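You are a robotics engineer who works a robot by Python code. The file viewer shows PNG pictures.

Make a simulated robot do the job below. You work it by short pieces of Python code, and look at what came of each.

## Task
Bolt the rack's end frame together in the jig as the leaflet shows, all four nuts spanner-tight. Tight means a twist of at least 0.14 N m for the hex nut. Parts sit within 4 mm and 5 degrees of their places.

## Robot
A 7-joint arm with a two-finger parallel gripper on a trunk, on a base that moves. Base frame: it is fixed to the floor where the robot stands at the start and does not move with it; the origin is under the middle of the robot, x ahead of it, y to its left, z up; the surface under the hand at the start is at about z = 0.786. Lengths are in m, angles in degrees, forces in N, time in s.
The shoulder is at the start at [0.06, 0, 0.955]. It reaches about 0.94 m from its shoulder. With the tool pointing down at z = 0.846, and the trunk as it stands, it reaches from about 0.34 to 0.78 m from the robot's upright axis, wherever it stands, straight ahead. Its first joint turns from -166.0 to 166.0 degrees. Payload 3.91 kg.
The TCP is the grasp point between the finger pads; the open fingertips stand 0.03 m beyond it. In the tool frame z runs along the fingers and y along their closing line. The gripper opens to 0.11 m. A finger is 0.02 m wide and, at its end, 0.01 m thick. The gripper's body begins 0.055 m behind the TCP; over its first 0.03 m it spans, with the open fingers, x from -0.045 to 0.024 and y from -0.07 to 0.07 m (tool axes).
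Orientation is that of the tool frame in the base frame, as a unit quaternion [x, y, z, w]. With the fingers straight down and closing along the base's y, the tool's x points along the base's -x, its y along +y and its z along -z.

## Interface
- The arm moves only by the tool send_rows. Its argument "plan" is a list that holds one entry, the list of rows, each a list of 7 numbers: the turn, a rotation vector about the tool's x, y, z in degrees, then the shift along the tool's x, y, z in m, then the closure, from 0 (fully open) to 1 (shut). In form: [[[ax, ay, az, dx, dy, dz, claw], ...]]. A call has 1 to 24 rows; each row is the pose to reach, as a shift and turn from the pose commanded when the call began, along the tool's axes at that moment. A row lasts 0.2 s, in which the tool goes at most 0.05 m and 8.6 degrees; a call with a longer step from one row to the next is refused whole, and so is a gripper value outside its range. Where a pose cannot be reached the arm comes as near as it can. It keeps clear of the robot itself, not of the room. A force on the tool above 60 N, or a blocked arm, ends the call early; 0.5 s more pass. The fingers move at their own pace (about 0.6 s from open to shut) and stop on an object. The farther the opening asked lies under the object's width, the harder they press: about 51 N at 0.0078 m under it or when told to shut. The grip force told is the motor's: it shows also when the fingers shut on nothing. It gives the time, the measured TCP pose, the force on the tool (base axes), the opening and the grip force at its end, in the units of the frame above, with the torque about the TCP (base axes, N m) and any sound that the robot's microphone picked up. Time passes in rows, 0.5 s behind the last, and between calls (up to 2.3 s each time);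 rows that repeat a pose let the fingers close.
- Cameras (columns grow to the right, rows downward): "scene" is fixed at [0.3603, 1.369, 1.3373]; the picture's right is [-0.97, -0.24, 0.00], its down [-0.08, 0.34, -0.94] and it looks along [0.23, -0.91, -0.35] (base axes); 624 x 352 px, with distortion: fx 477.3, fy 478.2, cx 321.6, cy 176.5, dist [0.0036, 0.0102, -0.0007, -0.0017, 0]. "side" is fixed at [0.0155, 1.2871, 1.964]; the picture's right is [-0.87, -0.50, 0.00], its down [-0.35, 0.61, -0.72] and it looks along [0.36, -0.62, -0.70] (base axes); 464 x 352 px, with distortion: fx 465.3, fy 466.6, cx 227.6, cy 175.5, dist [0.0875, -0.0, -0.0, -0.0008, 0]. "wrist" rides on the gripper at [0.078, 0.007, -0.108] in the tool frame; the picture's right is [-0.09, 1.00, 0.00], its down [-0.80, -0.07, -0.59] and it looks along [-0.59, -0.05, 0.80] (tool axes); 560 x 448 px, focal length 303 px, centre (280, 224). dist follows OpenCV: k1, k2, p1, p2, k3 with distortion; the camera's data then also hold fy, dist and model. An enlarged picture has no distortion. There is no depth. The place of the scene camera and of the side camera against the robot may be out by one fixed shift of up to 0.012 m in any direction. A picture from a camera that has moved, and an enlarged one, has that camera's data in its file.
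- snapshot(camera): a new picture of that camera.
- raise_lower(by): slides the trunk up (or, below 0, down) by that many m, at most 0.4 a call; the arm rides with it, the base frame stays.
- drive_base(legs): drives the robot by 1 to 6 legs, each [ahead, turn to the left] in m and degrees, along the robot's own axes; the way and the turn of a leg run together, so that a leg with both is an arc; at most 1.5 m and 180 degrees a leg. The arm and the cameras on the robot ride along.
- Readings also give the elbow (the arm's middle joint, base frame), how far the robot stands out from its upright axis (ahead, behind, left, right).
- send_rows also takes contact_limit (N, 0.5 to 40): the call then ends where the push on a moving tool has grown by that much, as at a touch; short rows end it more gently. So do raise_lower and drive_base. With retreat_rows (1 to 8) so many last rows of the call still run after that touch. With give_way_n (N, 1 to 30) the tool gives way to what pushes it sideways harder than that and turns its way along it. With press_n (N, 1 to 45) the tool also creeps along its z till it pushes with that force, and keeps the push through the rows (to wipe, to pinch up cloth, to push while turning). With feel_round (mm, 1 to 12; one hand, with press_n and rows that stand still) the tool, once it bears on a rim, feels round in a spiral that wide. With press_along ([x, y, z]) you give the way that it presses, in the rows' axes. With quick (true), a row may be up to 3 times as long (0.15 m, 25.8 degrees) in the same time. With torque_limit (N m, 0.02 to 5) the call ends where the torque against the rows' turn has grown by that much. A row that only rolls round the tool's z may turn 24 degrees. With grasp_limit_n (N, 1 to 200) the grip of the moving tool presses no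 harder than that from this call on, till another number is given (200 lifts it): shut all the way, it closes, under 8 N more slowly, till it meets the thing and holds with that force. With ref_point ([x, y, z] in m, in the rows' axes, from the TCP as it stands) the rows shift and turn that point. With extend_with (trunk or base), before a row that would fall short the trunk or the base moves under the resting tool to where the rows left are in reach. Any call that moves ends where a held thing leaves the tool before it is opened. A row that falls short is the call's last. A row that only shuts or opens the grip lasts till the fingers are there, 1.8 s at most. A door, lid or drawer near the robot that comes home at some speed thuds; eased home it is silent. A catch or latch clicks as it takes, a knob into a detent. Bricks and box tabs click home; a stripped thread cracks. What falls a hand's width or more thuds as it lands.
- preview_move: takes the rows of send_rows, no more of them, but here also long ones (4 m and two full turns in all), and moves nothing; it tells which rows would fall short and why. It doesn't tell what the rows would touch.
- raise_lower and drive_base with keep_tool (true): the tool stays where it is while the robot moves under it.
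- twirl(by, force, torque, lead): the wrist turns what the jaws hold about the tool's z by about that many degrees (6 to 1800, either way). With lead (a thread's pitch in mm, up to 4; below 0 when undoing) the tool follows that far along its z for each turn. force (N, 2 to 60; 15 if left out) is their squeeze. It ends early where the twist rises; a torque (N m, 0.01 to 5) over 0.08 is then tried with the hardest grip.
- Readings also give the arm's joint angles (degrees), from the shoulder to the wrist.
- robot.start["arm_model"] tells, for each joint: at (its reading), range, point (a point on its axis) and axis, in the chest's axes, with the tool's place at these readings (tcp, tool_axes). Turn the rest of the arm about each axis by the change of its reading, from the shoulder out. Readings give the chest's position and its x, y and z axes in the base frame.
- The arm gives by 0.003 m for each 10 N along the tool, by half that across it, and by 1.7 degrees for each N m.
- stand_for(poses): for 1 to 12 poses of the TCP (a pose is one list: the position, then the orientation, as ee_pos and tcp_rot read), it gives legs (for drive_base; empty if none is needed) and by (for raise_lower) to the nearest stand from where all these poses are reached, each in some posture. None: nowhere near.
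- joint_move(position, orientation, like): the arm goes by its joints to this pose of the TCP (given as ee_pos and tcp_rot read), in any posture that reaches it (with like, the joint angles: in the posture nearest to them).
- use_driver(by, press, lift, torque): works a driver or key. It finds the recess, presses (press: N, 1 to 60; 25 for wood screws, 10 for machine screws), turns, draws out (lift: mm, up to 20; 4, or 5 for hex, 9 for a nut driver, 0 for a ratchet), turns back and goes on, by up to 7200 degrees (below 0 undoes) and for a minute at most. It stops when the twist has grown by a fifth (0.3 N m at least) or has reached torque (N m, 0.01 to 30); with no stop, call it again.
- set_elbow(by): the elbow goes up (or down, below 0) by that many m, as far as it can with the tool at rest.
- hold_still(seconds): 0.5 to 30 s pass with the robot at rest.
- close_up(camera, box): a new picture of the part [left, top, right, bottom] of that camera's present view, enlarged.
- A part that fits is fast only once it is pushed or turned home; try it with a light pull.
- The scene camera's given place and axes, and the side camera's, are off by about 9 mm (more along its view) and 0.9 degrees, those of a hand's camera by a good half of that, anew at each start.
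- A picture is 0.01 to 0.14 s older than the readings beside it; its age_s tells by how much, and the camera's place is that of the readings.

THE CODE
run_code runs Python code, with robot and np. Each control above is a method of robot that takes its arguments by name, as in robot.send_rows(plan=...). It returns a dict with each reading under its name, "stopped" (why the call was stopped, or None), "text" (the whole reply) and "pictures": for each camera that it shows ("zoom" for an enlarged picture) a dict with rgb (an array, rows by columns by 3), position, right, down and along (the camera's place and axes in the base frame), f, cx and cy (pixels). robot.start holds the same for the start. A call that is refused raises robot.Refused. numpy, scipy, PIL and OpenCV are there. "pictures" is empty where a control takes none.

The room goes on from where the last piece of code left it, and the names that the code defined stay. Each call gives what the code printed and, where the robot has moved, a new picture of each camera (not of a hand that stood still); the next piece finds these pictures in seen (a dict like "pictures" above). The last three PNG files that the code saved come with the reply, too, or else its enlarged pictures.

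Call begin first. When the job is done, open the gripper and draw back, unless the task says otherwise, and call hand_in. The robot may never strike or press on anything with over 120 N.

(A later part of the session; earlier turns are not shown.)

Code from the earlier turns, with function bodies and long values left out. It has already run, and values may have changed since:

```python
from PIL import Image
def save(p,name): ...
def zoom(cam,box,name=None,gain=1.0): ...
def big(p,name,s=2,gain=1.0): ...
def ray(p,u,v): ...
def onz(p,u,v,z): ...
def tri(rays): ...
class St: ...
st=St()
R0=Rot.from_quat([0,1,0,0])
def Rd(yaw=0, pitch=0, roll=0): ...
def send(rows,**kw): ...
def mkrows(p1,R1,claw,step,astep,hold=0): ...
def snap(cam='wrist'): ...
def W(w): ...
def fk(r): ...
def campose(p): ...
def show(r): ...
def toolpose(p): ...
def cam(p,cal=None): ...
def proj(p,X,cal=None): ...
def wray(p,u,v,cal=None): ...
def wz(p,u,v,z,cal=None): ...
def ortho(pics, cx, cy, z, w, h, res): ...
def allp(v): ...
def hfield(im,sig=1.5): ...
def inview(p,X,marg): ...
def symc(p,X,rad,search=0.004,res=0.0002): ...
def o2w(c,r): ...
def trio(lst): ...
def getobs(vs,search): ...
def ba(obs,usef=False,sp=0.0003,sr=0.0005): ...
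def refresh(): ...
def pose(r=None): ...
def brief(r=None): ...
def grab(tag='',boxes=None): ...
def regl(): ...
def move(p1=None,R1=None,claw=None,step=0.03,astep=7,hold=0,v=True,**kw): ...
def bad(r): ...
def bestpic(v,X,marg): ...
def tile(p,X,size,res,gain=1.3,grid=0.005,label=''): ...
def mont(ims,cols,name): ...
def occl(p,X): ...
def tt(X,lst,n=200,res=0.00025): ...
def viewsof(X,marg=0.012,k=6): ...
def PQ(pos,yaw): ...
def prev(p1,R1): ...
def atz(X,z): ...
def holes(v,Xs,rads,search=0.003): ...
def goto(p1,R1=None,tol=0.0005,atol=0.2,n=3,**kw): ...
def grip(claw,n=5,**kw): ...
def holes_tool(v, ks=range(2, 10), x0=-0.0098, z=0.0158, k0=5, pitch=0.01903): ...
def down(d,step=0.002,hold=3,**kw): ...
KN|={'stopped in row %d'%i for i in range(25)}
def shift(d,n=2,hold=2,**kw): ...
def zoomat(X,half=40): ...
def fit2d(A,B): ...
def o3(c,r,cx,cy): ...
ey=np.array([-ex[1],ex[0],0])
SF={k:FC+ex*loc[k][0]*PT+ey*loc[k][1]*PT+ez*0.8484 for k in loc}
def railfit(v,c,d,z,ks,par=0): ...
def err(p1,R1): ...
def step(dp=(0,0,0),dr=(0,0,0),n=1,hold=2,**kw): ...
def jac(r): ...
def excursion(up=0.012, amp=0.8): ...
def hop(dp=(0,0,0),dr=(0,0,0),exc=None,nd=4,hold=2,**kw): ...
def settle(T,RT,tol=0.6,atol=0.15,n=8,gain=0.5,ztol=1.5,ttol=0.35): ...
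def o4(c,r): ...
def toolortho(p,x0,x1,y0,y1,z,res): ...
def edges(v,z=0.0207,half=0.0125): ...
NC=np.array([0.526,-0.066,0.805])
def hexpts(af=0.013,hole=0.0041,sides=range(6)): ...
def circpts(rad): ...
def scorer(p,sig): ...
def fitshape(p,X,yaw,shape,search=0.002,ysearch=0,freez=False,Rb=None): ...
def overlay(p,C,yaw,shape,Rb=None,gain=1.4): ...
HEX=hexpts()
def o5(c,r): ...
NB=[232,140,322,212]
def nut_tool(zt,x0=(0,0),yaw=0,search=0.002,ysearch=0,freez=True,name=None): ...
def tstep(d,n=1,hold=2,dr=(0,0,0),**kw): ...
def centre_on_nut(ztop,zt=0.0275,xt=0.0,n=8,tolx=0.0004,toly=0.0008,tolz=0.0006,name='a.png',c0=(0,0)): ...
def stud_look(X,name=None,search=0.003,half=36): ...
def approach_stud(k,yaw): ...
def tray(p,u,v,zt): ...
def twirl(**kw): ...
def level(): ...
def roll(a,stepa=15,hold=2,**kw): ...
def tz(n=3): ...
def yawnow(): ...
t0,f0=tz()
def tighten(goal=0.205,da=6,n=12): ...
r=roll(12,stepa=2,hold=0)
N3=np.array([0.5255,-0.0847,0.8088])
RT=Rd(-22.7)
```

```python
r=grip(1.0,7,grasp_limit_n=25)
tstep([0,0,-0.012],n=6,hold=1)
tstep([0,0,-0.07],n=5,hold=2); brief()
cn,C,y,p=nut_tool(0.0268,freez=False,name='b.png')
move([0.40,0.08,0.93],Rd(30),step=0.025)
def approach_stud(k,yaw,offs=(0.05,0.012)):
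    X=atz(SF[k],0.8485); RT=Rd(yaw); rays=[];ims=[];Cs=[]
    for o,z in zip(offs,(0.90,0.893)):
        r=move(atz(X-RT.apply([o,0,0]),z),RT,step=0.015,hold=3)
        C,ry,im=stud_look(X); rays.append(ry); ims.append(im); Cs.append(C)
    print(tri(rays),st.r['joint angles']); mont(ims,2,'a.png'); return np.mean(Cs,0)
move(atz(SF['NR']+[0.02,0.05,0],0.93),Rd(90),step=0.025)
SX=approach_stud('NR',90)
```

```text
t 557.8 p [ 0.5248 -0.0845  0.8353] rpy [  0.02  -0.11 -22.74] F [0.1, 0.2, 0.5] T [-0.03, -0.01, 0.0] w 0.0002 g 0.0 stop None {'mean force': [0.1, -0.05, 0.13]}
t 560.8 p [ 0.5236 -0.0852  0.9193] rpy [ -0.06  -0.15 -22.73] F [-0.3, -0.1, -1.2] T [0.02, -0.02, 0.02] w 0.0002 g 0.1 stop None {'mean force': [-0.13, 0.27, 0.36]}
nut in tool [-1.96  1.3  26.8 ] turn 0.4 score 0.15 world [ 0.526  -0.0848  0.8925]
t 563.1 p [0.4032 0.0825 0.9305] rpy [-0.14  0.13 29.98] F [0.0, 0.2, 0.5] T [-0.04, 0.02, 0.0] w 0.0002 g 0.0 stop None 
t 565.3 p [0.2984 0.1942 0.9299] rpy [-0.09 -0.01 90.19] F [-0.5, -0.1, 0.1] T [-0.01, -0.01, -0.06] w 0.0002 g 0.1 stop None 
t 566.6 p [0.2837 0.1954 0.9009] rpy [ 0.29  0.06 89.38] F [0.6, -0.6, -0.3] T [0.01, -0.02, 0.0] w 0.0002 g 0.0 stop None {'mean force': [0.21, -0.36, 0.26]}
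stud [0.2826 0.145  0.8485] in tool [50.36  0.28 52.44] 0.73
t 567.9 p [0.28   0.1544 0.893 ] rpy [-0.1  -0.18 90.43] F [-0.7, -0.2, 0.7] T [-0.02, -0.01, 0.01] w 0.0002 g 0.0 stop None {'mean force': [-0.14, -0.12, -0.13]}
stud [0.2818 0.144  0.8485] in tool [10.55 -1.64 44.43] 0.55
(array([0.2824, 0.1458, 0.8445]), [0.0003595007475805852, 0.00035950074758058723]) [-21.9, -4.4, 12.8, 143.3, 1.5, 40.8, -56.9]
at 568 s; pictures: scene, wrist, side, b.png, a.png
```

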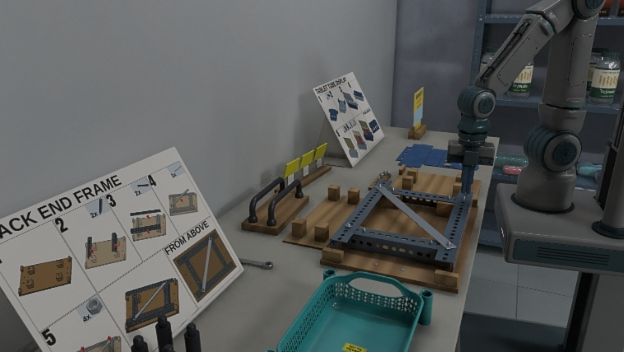

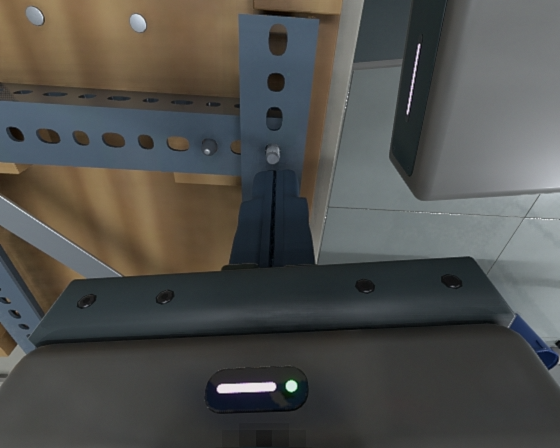

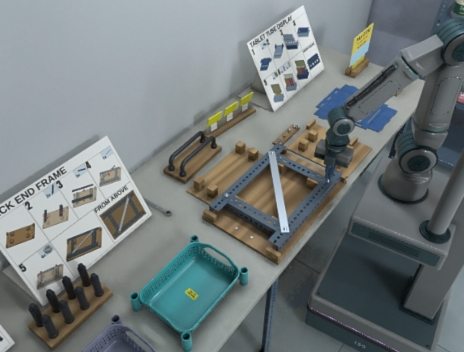

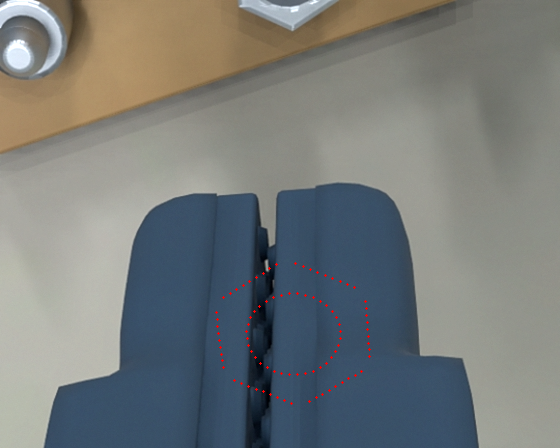

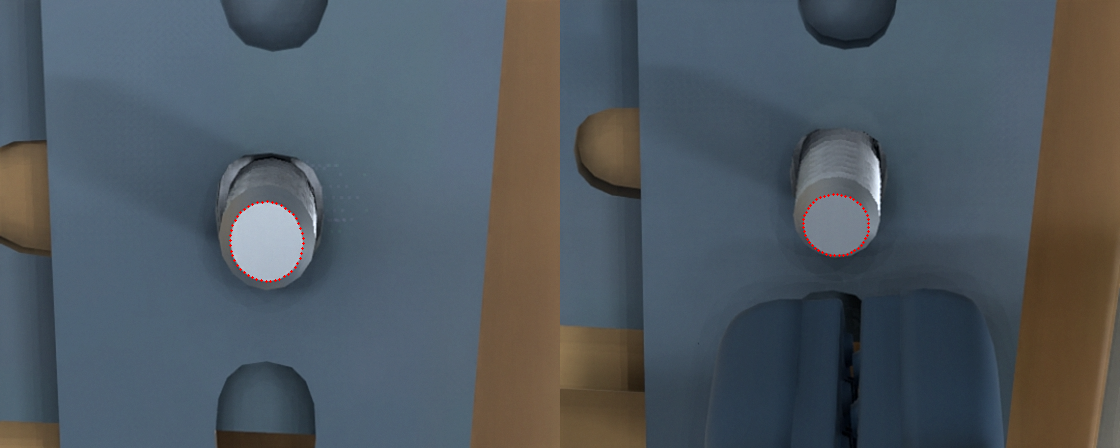

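```python
SXNR=SX
tstep([0,0,-0.04],n=3)
move([0.45,0.0,0.94],Rd(10),step=0.025,claw=W(0.06))
r=move([0.555,-0.068,0.885],Rd(-8),hold=3,step=0.02)
v=grab('nuts'); v['z']=[zoomat(NC+ey*d,40) for d in (0.055,0.018,-0.018,-0.055)]
Image.fromarray(np.clip(1.3*ortho(allp(v),NC[0]-0.004,NC[1],0.8085,0.15,0.06,0.000125),0,255).astype(np.uint8)).save('c.png')
big(zoom('scene',[365,167,405,195]),'b.png',2,1.7)
```

```text
t 571.9 p [0.4509 0.0001 0.9397] rpy [0.38 0.2  9.61] F [0.0, 1.5, -0.6] T [0.0, 0.01, 0.01] w 0.0603 g 0.0 stop None 
t 573.9 p [ 0.5543 -0.0694  0.8851] rpy [ 0.14 -0.34 -7.71] F [-0.1, 0.2, 0.2] T [0.03, -0.01, -0.02] w 0.0603 g 0.0 stop None {'mean force': [0.64, -0.13, -0.05]}
at 574 s; pictures: scene, wrist, side, c.png, b.png
```

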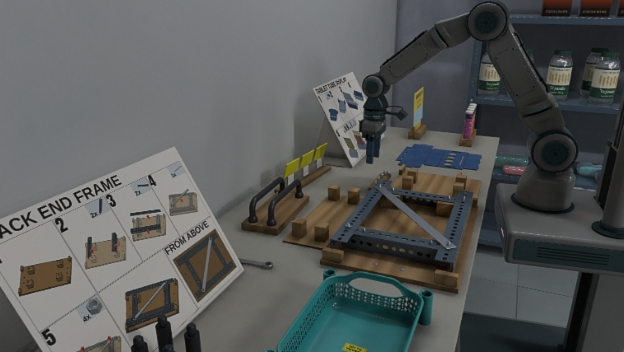

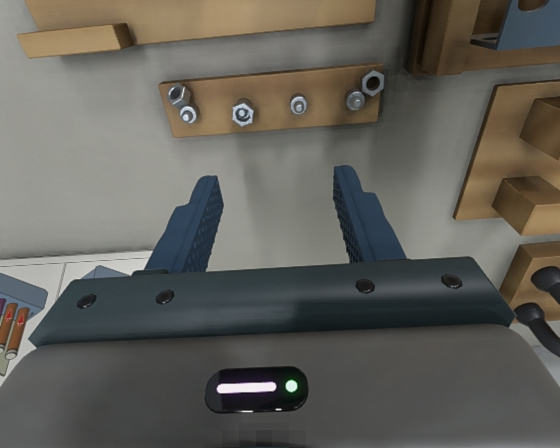

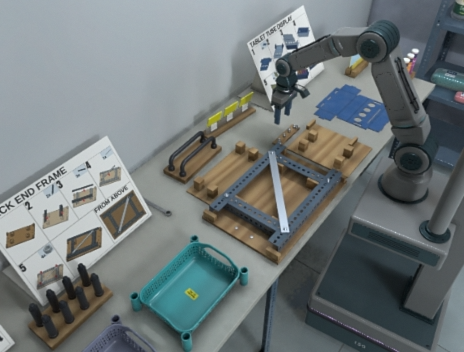

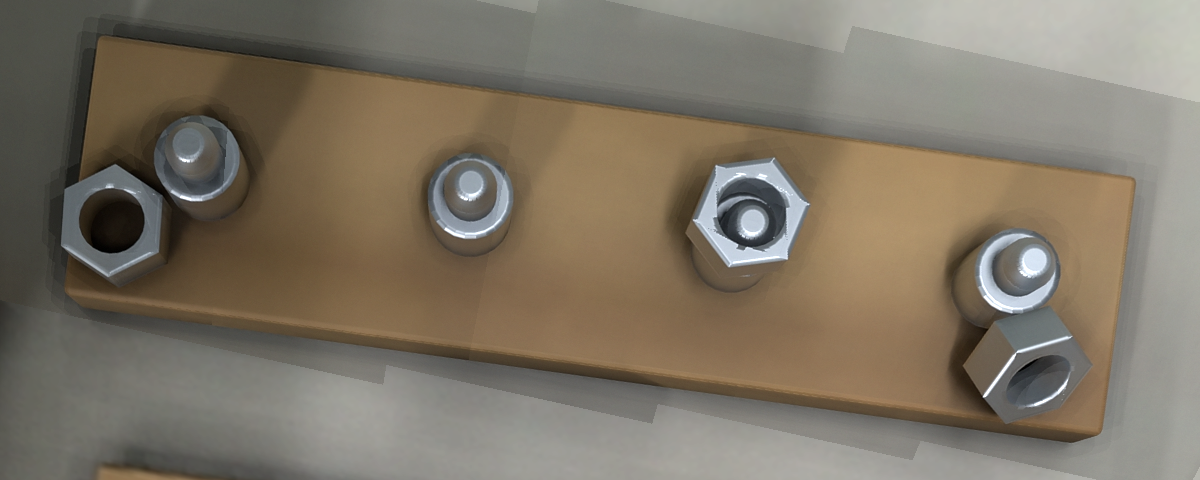

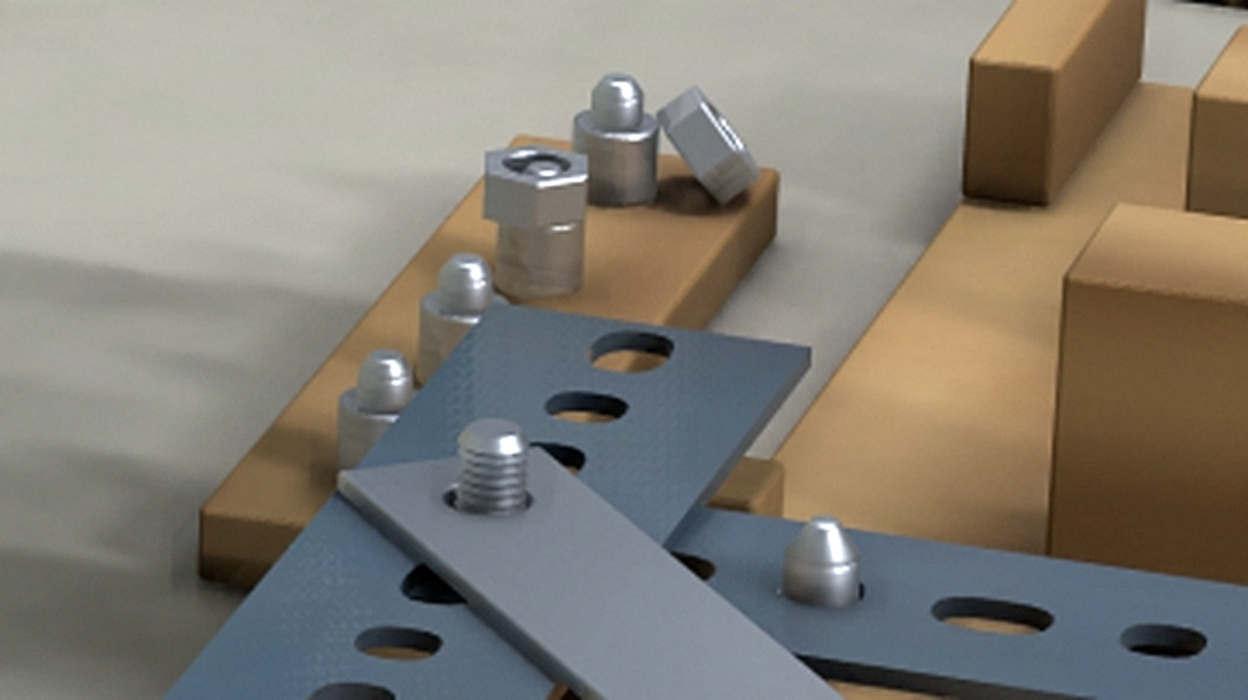

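```python
P2=np.array([0.5297,-0.0498,0.809]); RT=Rd(-7.8)
move(atz(P2+ey*0.004,0.86),RT,claw=W(0.002),hold=1)
move(atz(P2+ey*0.004,0.847),RT,step=0.004,hold=2,contact_limit=3)
big(zoom('scene',[365,167,405,195]),'a.png',2,1.7)
r=down(0.018,step=0.0009,contact_limit=3); print(r['ee_pos'],fk(r)[0])
big(zoom('scene',[365,167,405,195]),'b.png',2,1.7)
save(zoom('wrist',NB),'c.png')
```

```text
t 575.0 p [ 0.5317 -0.0435  0.8606] rpy [-0.15  0.01 -7.6 ] F [-0.2, 0.0, 0.2] T [-0.04, -0.02, -0.04] w 0.0351 g 0.3 stop None 
t 576.7 p [ 0.5298 -0.0465  0.846 ] rpy [-0.13 -0.07 -8.  ] F [-0.9, 0.4, 0.4] T [0.01, -0.01, -0.03] w 0.0003 g 24.0 stop None {'mean force': [-0.22, -0.13, 0.05]}
t 580.1 p [ 0.5288 -0.0473  0.8353] rpy [-0.12  0.12 -7.97] F [0.4, 0.2, 0.5] T [0.01, 0.0, 0.01] w 0.0003 g 24.4 stop stopped in row 15: the force on the tool changed by as much as was asked; the commanded pose now lies on the row's line, as far along as the tool got 
[0.5299, -0.0471, 0.8346] [ 0.5279 -0.047   0.8367]
at 580 s; pictures: scene, wrist, side, a.png, b.png, c.png
```

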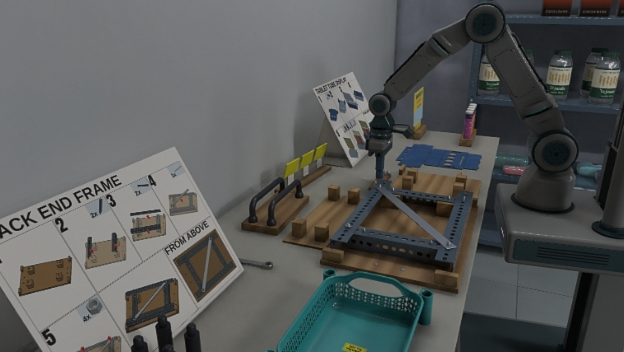

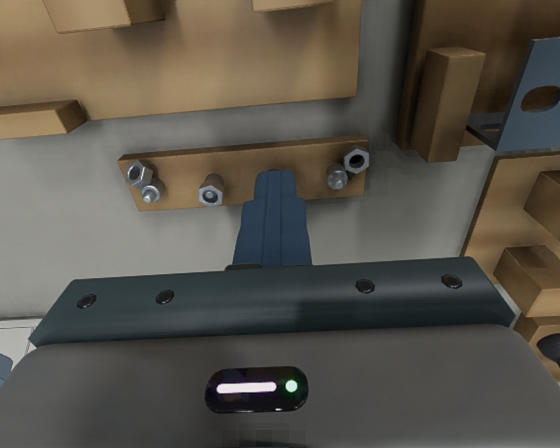

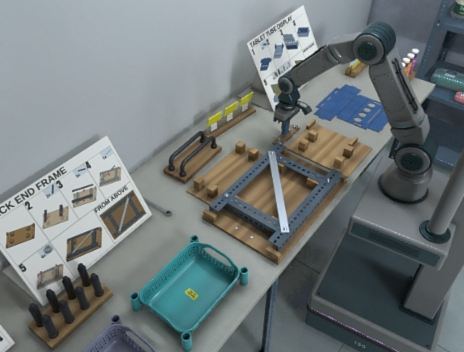

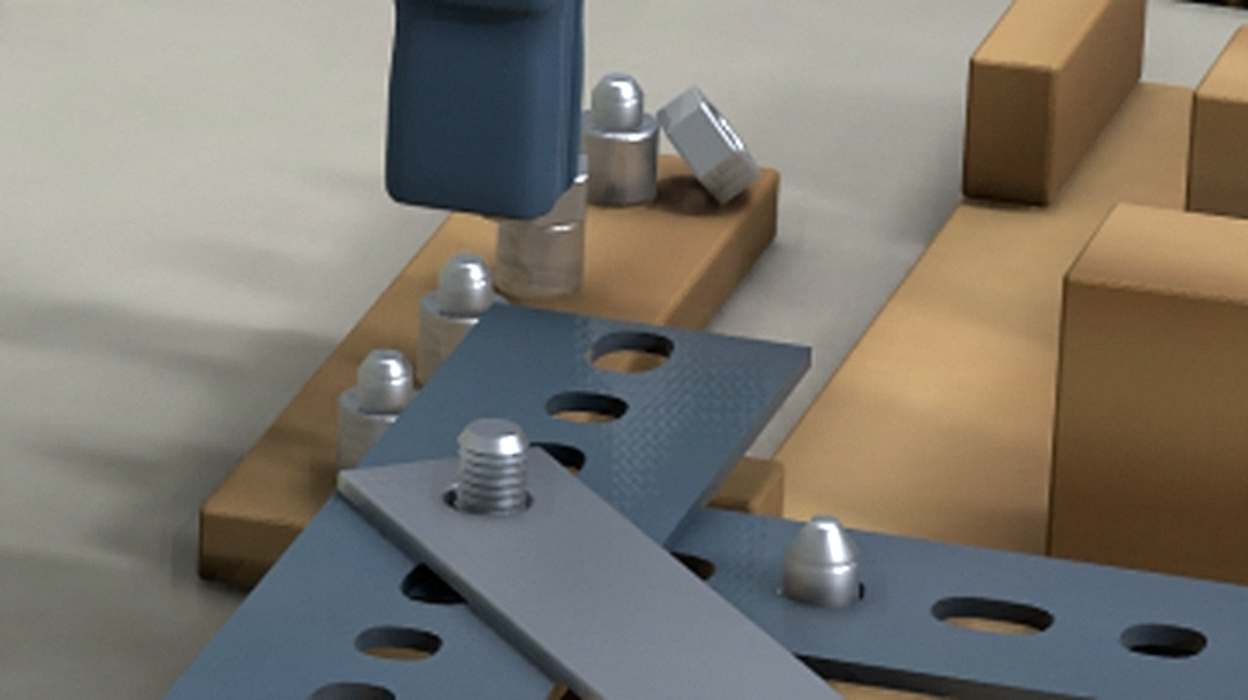

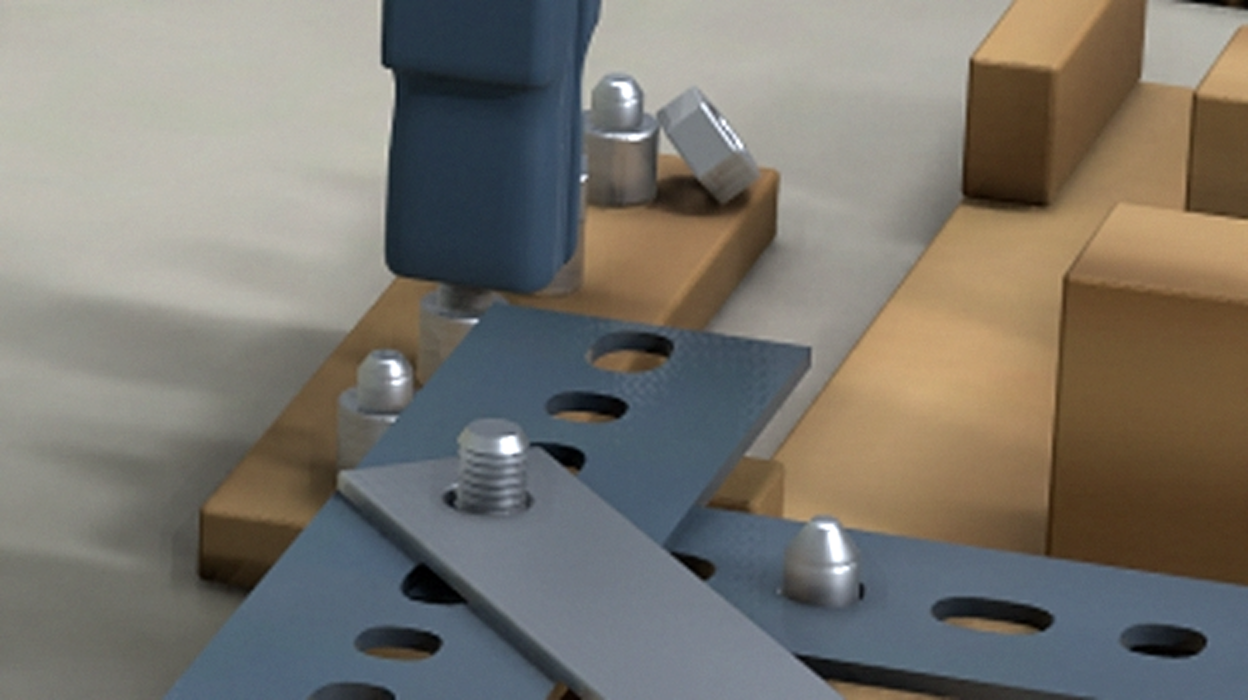

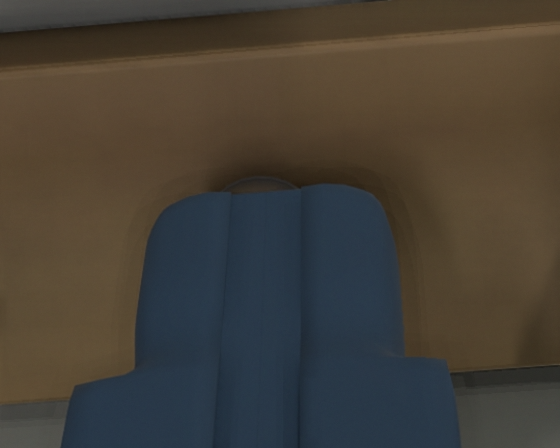

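```python
tstep([0,0,-0.05],n=5)
grip(W(0.06),4)
for pos,yaw in [([0.525,-0.085,0.875],-60),([0.525,-0.06,0.885],-120),([0.51,-0.06,0.875],-8)]:
    move(atz(pos,0.90),Rd(yaw))
    r=move(pos,Rd(yaw),hold=3,step=0.01)
    v=grab('nuts'); v['z']=[zoomat(NC+ey*d+[0,0,-0.005],40) for d in (0.055,0.018,-0.018,-0.055)]
def trinut(X,yaw,k=10):
    X=np.array(X)
    for it in range(2):
        rays=[];ids=[]
        for i,p in viewsof(X,0.009,k):
            C,y,s=fitshape(p,X,yaw,HEX,0.003 if it==0 else 0.0015)
            if s>0.5: o=cam(p)[0]; rays.append((o,(C-o)/np.linalg.norm(C-o))); ids.append((i,round(y,1),round(s,2)))
        X,e=tri(rays); print(X,np.round(np.array(e)*1000,1),ids)
    return X
N3=trinut([0.526,-0.085,0.805],-22.7)
NA=trinut([0.528,-0.0027,0.795],-3.5)
```

```text
t 583.0 p [ 0.5292 -0.0476  0.8863] rpy [-0.18  0.01 -8.12] F [-0.6, 0.3, -0.1] T [0.01, -0.01, -0.03] w 0.0603 g 0.0 stop None {'mean force': [-0.07, 0.14, -0.17]}
t 585.1 p [ 0.5249 -0.0852  0.9007] rpy [  0.02   0.02 -60.09] F [0.5, 0.4, -0.2] T [0.0, -0.01, -0.04] w 0.0603 g 0.1 stop None 
t 586.4 p [ 0.5243 -0.0853  0.8724] rpy [ -0.11  -0.01 -59.99] F [0.3, 0.2, 0.2] T [-0.01, 0.0, -0.01] w 0.0603 g 0.0 stop None {'mean force': [0.11, -0.2, -0.02]}
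t 588.6 p [ 0.5248 -0.0599  0.9007] rpy [  -0.19    0.02 -119.94] F [-0.7, 0.4, -1.0] T [0.0, -0.01, -0.03] w 0.0603 g 0.0 stop None 
t 589.7 p [ 0.5269 -0.059   0.8864] rpy [  -0.08    0.   -119.87] F [-0.7, 0.0, 0.6] T [0.04, -0.01, 0.01] w 0.0603 g 0.0 stop None {'mean force': [0.2, -0.46, -0.01]}
t 593.4 p [ 0.5092 -0.0621  0.8979] rpy [ 0.01 -0.17 -8.05] F [-0.5, 0.2, 0.0] T [-0.01, -0.01, -0.02] w 0.0603 g 0.0 stop None 
t 594.6 p [ 0.5106 -0.0577  0.8768] rpy [ 0.07 -0.22 -8.08] F [-0.3, 0.5, -0.2] T [-0.02, -0.03, 0.0] w 0.0603 g 0.0 stop None {'mean force': [0.09, 0.06, -0.22]}
[ 0.5269 -0.0856  0.8054] [0.9 0.5 0.6 0.1 0.7 0.5 0.6 0.4 0.6 0.2] [(67, np.float64(-23.0), np.float64(0.66)), (65, np.float64(-25.5), np.float64(0.56)), (66, np.float64(-23.1), np.float64(0.61)), (64, np.float64(-22.2), np.float64(0.66)), (69, np.float64(-22.8), np.float64(0.62)), (68, np.float64(-24.2), np.float64(0.64)), (10, np.float64(-22.8), np.float64(0.76)), (9, np.float64(-23.1), np.float64(0.78)), (54, np.float64(-22.0), np.float64(0.79)), (8, np.float64(-22.8), np.float64(0.8))]
[ 0.5269 -0.0856  0.8053] [0.9 0.5 0.6 0.1 0.7 0.5 0.5 0.4 0.6 0.2] [(67, np.float64(-23.1), np.float64(0.67)), (65, np.float64(-26.0), np.float64(0.56)), (66, np.float64(-23.0), np.float64(0.6)), (64, np.float64(-22.4), np.float64(0.67)), (69, np.float64(-22.7), np.float64(0.63)), (68, np.float64(-24.8), np.float64(0.64)), (10, np.float64(-22.9), np.float64(0.76)), (9, np.float64(-23.0), np.float64(0.78)), (54, np.float64(-22.1), np.float64(0.79)), (8, np.float64(-22.8), np.float64(0.8))]
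[ 0.5284 -0.0026  0.7962] [0.6 0.5 1.6 0.9 1.1 0.4 0.4 0.3 0.6 2.3] [(67, np.float64(-4.0), np.float64(0.69)), (65, np.float64(-3.9), np.float64(0.75)), (68, np.float64(-4.9), np.float64(0.68)), (66, np.float64(-4.1), np.float64(0.71)), (69, np.float64(-3.8), np.float64(0.72)), (64, np.float64(-3.7), np.float64(0.77)), (9, np.float64(-4.1), np.float64(0.84)), (10, np.float64(-4.1), np.float64(0.82)), (16, np.float64(-3.4), np.float64(0.85)), (28, np.float64(-3.0), np.float64(0.81))]
[ 0.5284 -0.0026  0.7962] [0.6 0.5 1.6 0.8 1.1 0.4 0.4 0.3 0.6 2.3] [(67, np.float64(-4.3), np.float64(0.72)), (65, np.float64(-3.9), np.float64(0.77)), (68, np.float64(-5.9), np.float64(0.69)), (66, np.float64(-3.7), np.float64(0.74)), (69, np.float64(-3.8), np.float64(0.75)), (64, np.float64(-3.8), np.float64(0.78)), (9, np.float64(-3.4), np.float64(0.85)), (10, np.float64(-3.5), np.float64(0.82)), (16, np.float64(-3.5), np.float64(0.85)), (28, np.float64(-3.2), np.float64(0.81))]
at 595 s; pictures: scene, wrist, side, 1071_zoom.png, 1072_zoom.png, 1073_zoom.png
```

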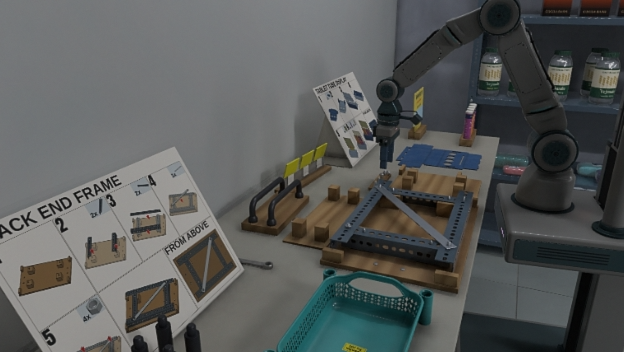

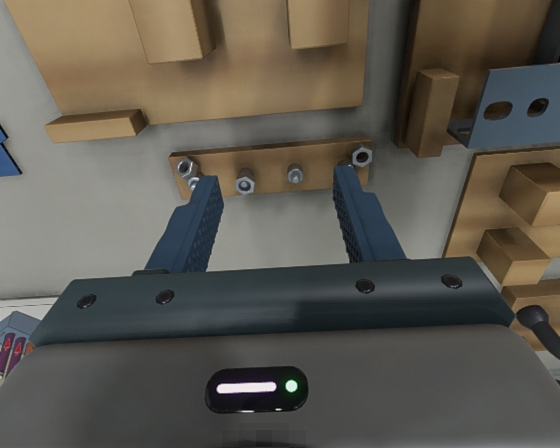

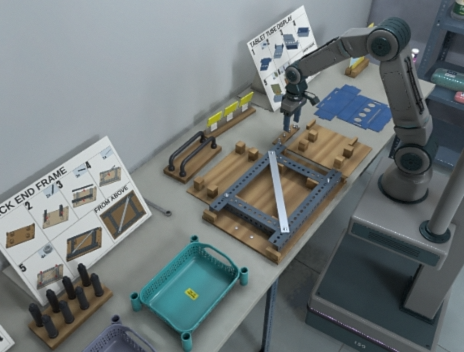

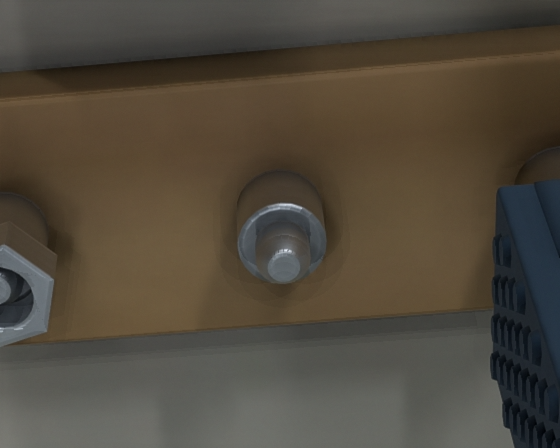

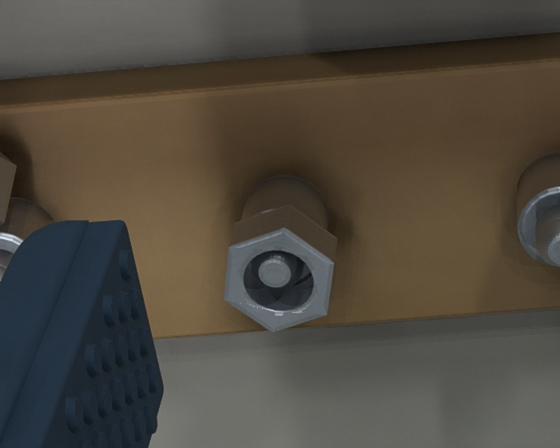

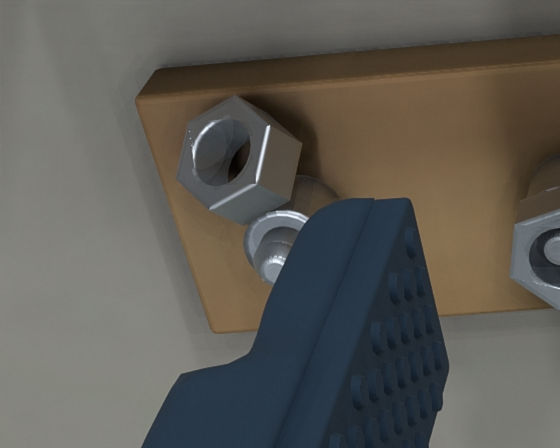

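```python
HEX=hexpts(0.0133,0.00425)
RT=Rd(-22.8)
move(atz(N3,0.875),RT,claw=W(0.022),hold=2); move(atz(N3,0.843),RT,step=0.008,hold=2,contact_limit=3)
c=centre_on_nut(0.8053,zt=0.0266); brief()
r=grip(1.0,7,grasp_limit_n=25)
if r['gripper_width']>0.011:
    tstep([0,0,-0.012],n=6,hold=1)
    tstep([0,0,-0.05],n=5,hold=2); brief()
    cn,C,y,p=nut_tool(c[2],freez=False,name='b.png')
    big(zoom('scene',[362,148,402,178]),'c.png',2,1.7)
```

```text
t 596.1 p [ 0.5272 -0.0866  0.8755] rpy [ -0.04   0.22 -22.68] F [0.7, 0.5, -0.4] T [-0.03, 0.0, 0.04] w 0.0247 g 0.2 stop None {'mean force': [0.19, 0.1, 0.19]}
t 597.9 p [ 0.5261 -0.0844  0.8424] rpy [ -0.15   0.23 -22.75] F [-0.4, -0.1, -0.1] T [-0.01, 0.0, 0.01] w 0.0217 g 0.1 stop None {'mean force': [0.28, 0.32, 0.36]}
nut in tool [-1.12 -0.96 37.1 ] turn 0.1 score 0.71 world [ 0.5266 -0.0857  0.8053]
nut in tool [ 0.82  1.83 26.32] turn 0.0 score 0.7 world [ 0.5277 -0.0862  0.8053]
nut in tool [ 0.31  0.37 25.92] turn -0.0 score 0.7 world [ 0.5255 -0.0858  0.8053]
nut in tool [ 0.15  0.29 27.18] turn -0.3 score 0.7 world [ 0.5277 -0.0858  0.8053]
t 601.1 p [ 0.5279 -0.0862  0.8325] rpy [ -0.12   0.32 -22.77] F [1.0, 0.0, 0.0] T [0.01, 0.03, 0.02] w 0.0217 g 0.0 stop None {'mean force': [0.07, 0.04, -0.27]}
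t 603.4 p [ 0.5264 -0.0857  0.8328] rpy [  0.14   0.05 -22.82] F [-0.2, 0.3, 0.6] T [-0.02, -0.02, 0.01] w 0.0124 g 18.5 stop None {'mean force': [-0.34, -0.11, -0.05]}
t 606.5 p [ 0.5281 -0.0864  0.893 ] rpy [  0.07   0.14 -22.79] F [-0.1, -0.4, 0.7] T [0.01, -0.02, 0.03] w 0.0122 g 24.7 stop None {'mean force': [0.22, -0.17, 0.33]}
nut in tool [ 0.06  0.04 27.18] turn 0.3 score 0.46 world [ 0.528  -0.0863  0.8658]
at 607 s; pictures: scene, wrist, side, a.png, b.png, c.png
```

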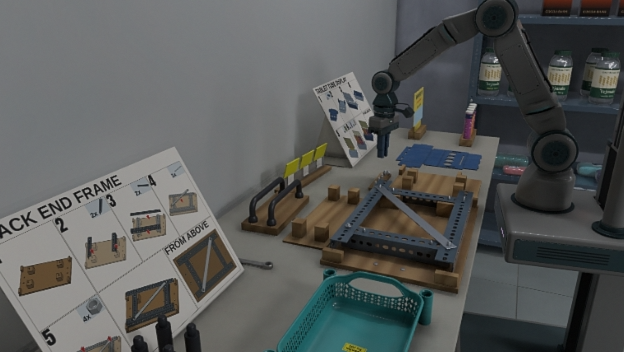

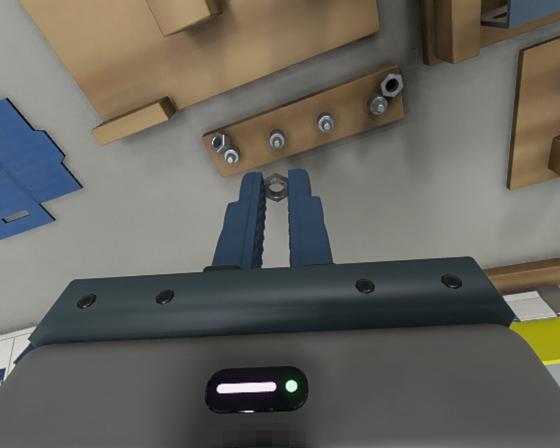

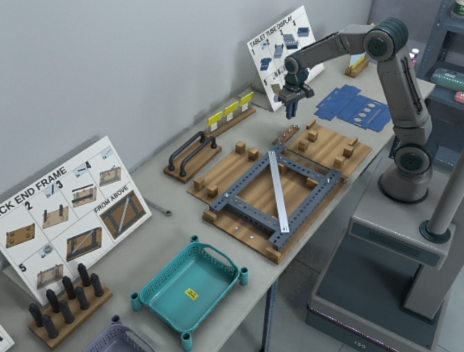

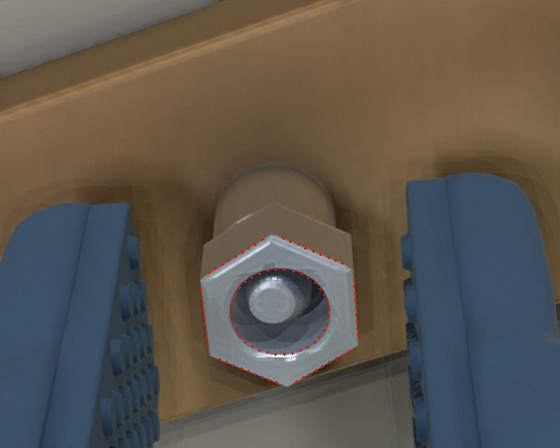

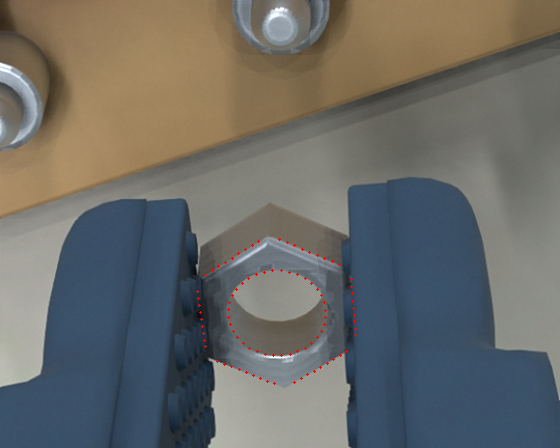

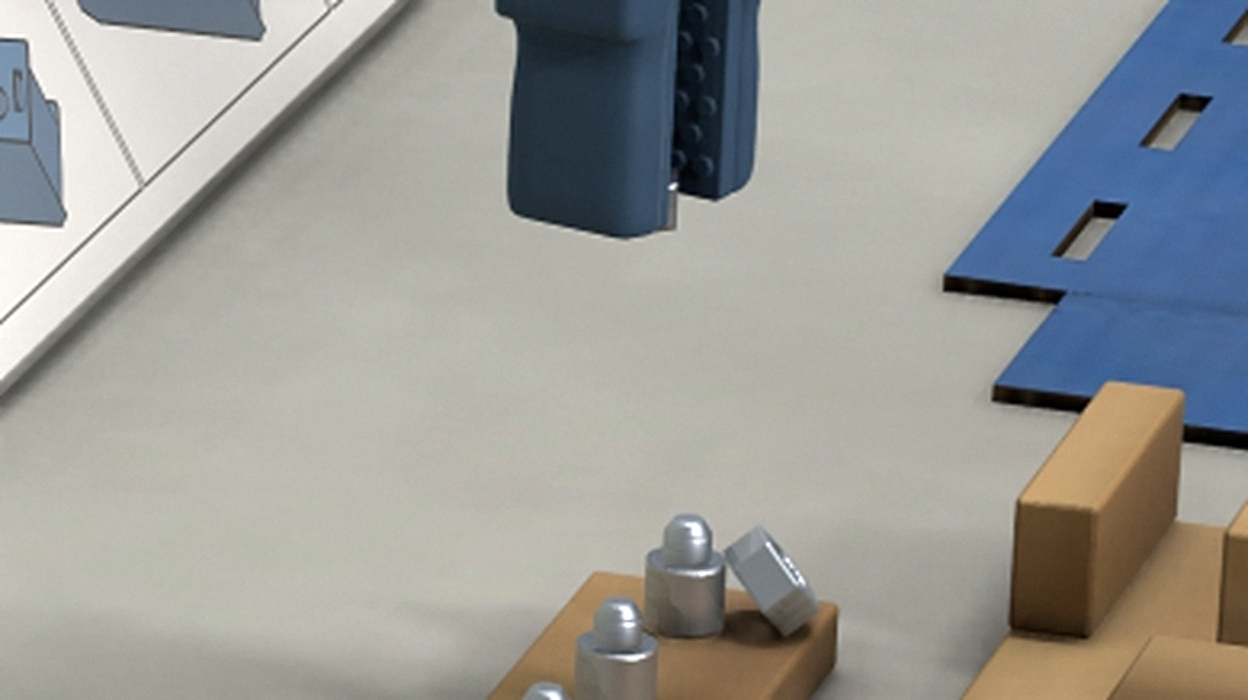

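```python
move([0.52,-0.05,0.93],Rd(-10),step=0.025)
move([0.40,0.08,0.93],Rd(40),step=0.025)
move(atz(SF['NR']+[0.02,0.05,0],0.93),Rd(90),step=0.025)
SX=approach_stud('NR',90); print(SX,SXNR)
def put_nut(SX,yaw,cn,hover=0.0375):
    RT=Rd(yaw); T=atz(SX,0.8485+hover)-RT.apply([cn[0],cn[1],0])
    move(T,RT,step=0.004,hold=2,contact_limit=3)
    settle(T,RT,tol=0.45,atol=5,ztol=1.5,ttol=0.5,n=12)
    save(zoom('wrist',NB),'a.png')
    r=down(pose()[0][2]-(0.8485+cn[2]+0.002),step=0.0006,contact_limit=4); print(err(T,RT).round(2))
    save(zoom('wrist',NB),'b.png'); return T,RT
T,RT=put_nut((SX+SXNR)/2,90,cn)
big(zoom('scene',[447,180,487,207]),'c.png',2,1.7)
```

```text
t 607.6 p [ 0.5181 -0.0477  0.9298] rpy [ -0.13  -0.33 -10.  ] F [0.7, 0.8, -1.2] T [0.0, 0.03, 0.01] w 0.0122 g 25.0 stop None 
t 609.6 p [0.3997 0.0798 0.9307] rpy [ 0.    0.28 39.97] F [0.6, -0.6, -0.7] T [0.0, 0.04, -0.01] w 0.0122 g 24.8 stop None 
t 611.7 p [0.3    0.195  0.9308] rpy [ 0.05 -0.4  90.2 ] F [0.5, 0.2, 0.1] T [-0.01, 0.01, -0.02] w 0.0122 g 24.7 stop None 
t 612.9 p [0.2824 0.1953 0.9007] rpy [-0.04  0.02 90.  ] F [0.4, -0.7, -2.1] T [-0.01, -0.03, -0.02] w 0.0122 g 24.8 stop None {'mean force': [0.16, -0.11, -0.5]}
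stud [0.2815 0.1445 0.8485] in tool [50.77  0.91 52.19] 0.73
t 614.2 p [0.2817 0.1562 0.8914] rpy [-0.05  0.09 90.01] F [0.2, 0.6, 0.1] T [0.01, -0.01, 0.01] w 0.0122 g 25.0 stop None {'mean force': [-0.19, -0.38, -0.35]}
stud [0.2821 0.1442 0.8485] in tool [12.02 -0.37 42.91] 0.55
(array([0.2818, 0.1447, 0.8473]), [0.00030213513612208147, 0.00030213513612208385]) [-20.5, -3.7, 14.4, 143.0, 1.2, 40.6, -56.0]
[0.2818 0.1443 0.8485] [0.2822 0.1445 0.8485]
t 615.6 p [0.2797 0.1435 0.8866] rpy [-0.13  0.05 90.01] F [-0.4, 0.0, 0.4] T [-0.01, 0.02, 0.0] w 0.0122 g 24.5 stop None {'mean force': [-0.08, 0.05, -0.31]}
settled 6 [ 0.38 -0.02  0.12 -0.12  0.16 -0.24]
t 623.6 p [0.2824 0.1464 0.8787] rpy [ 0.16  0.15 89.73] F [0.3, -0.1, -0.6] T [-0.01, 0.01, -0.01] w 0.0122 g 24.4 stop None {'mean force': [-0.4, -0.14, -0.06]}
[ 0.34  1.92 -7.32 -0.15  0.16 -0.27]
at 624 s; pictures: scene, wrist, side, a.png, b.png, c.png
```

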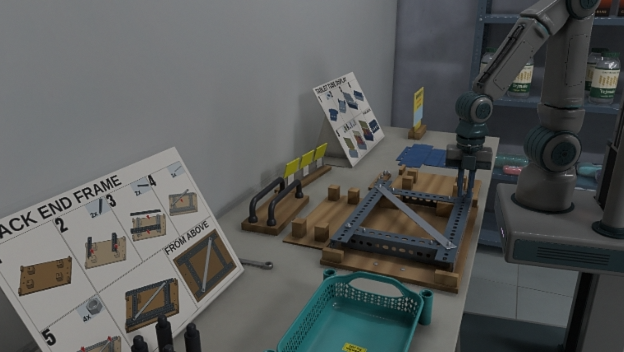

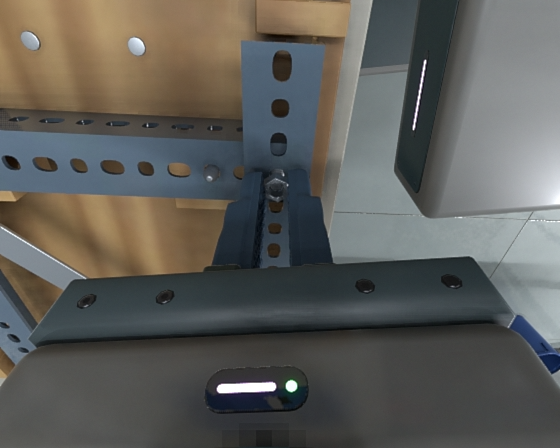

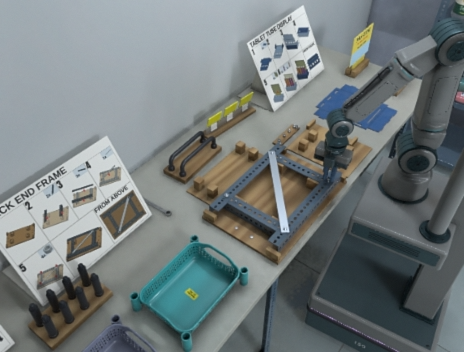

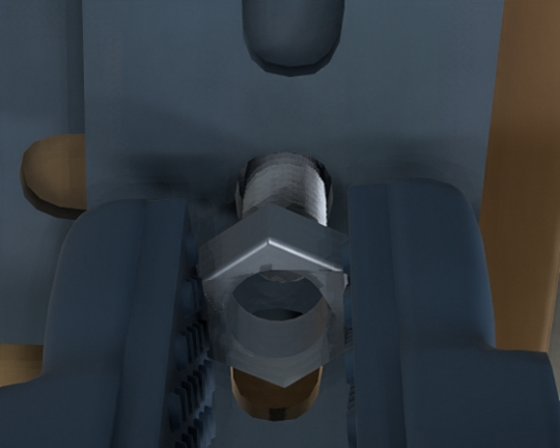

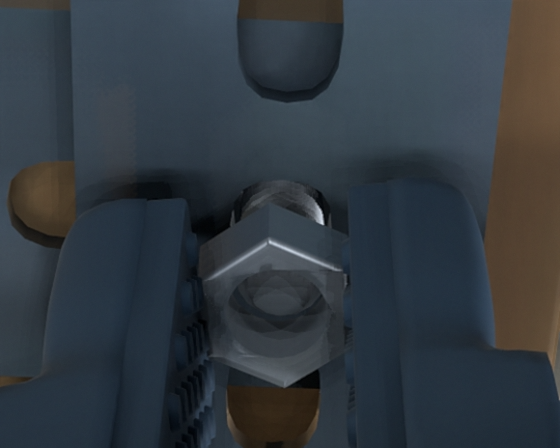

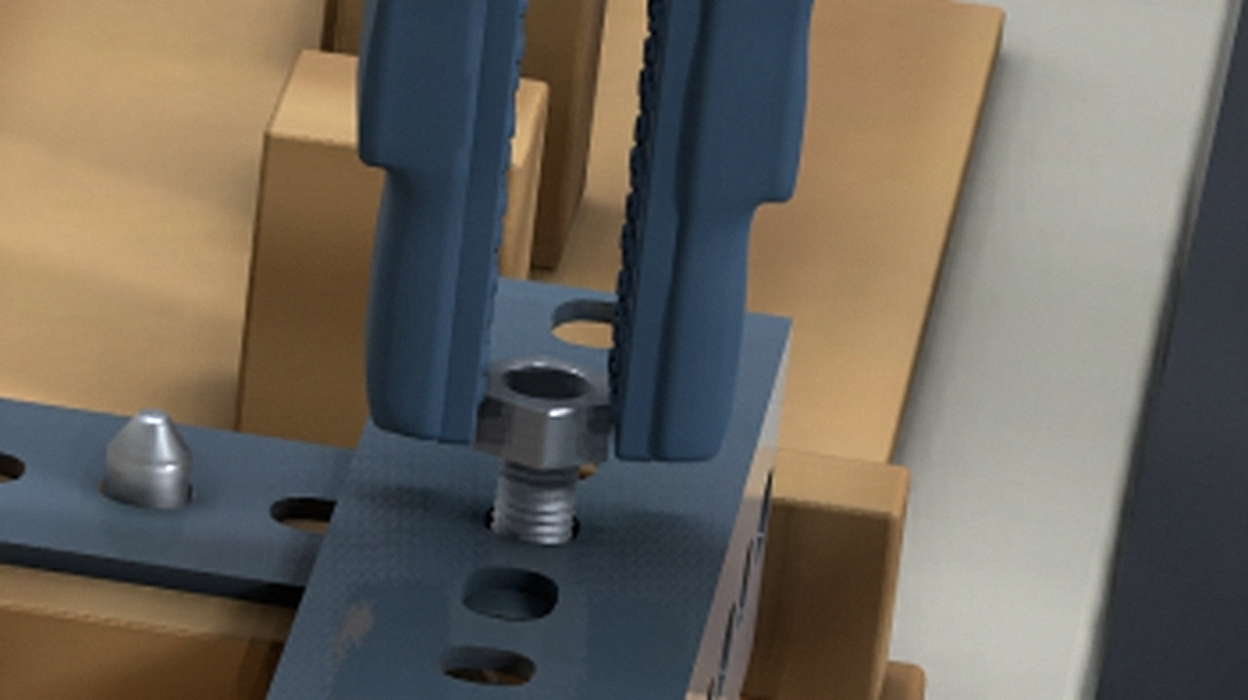

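```python
r=down(0.004,step=0.0005,contact_limit=4)
grip(W(0.021),5)
c,C,y,p=nut_tool(pose()[0][2]-0.8485,ysearch=6,freez=False,name='a.png')
big(zoom('scene',[447,180,487,207]),'c.png',2,1.7)
```

```text
t 625.8 p [0.2816 0.1447 0.8745] rpy [ 0.32  0.18 89.69] F [-0.3, -0.4, 0.5] T [-0.01, -0.02, 0.02] w 0.0122 g 24.5 stop stopped in row 8: the force on the tool changed by as much as was asked; the commanded pose now lies on the row's line, as far along as the tool got 
t 626.9 p [0.2816 0.1449 0.8745] rpy [ 0.33  0.18 89.68] F [0.4, 0.0, -0.2] T [-0.02, 0.02, -0.01] w 0.0212 g 0.1 stop None {'mean force': [0.22, -0.18, -0.01]}
nut in tool [ 0.69  0.12 26.01] turn 0.2 score 0.66 world [0.2813 0.1442 0.8485]
at 627 s; pictures: scene, wrist, side, a.png, c.png
```

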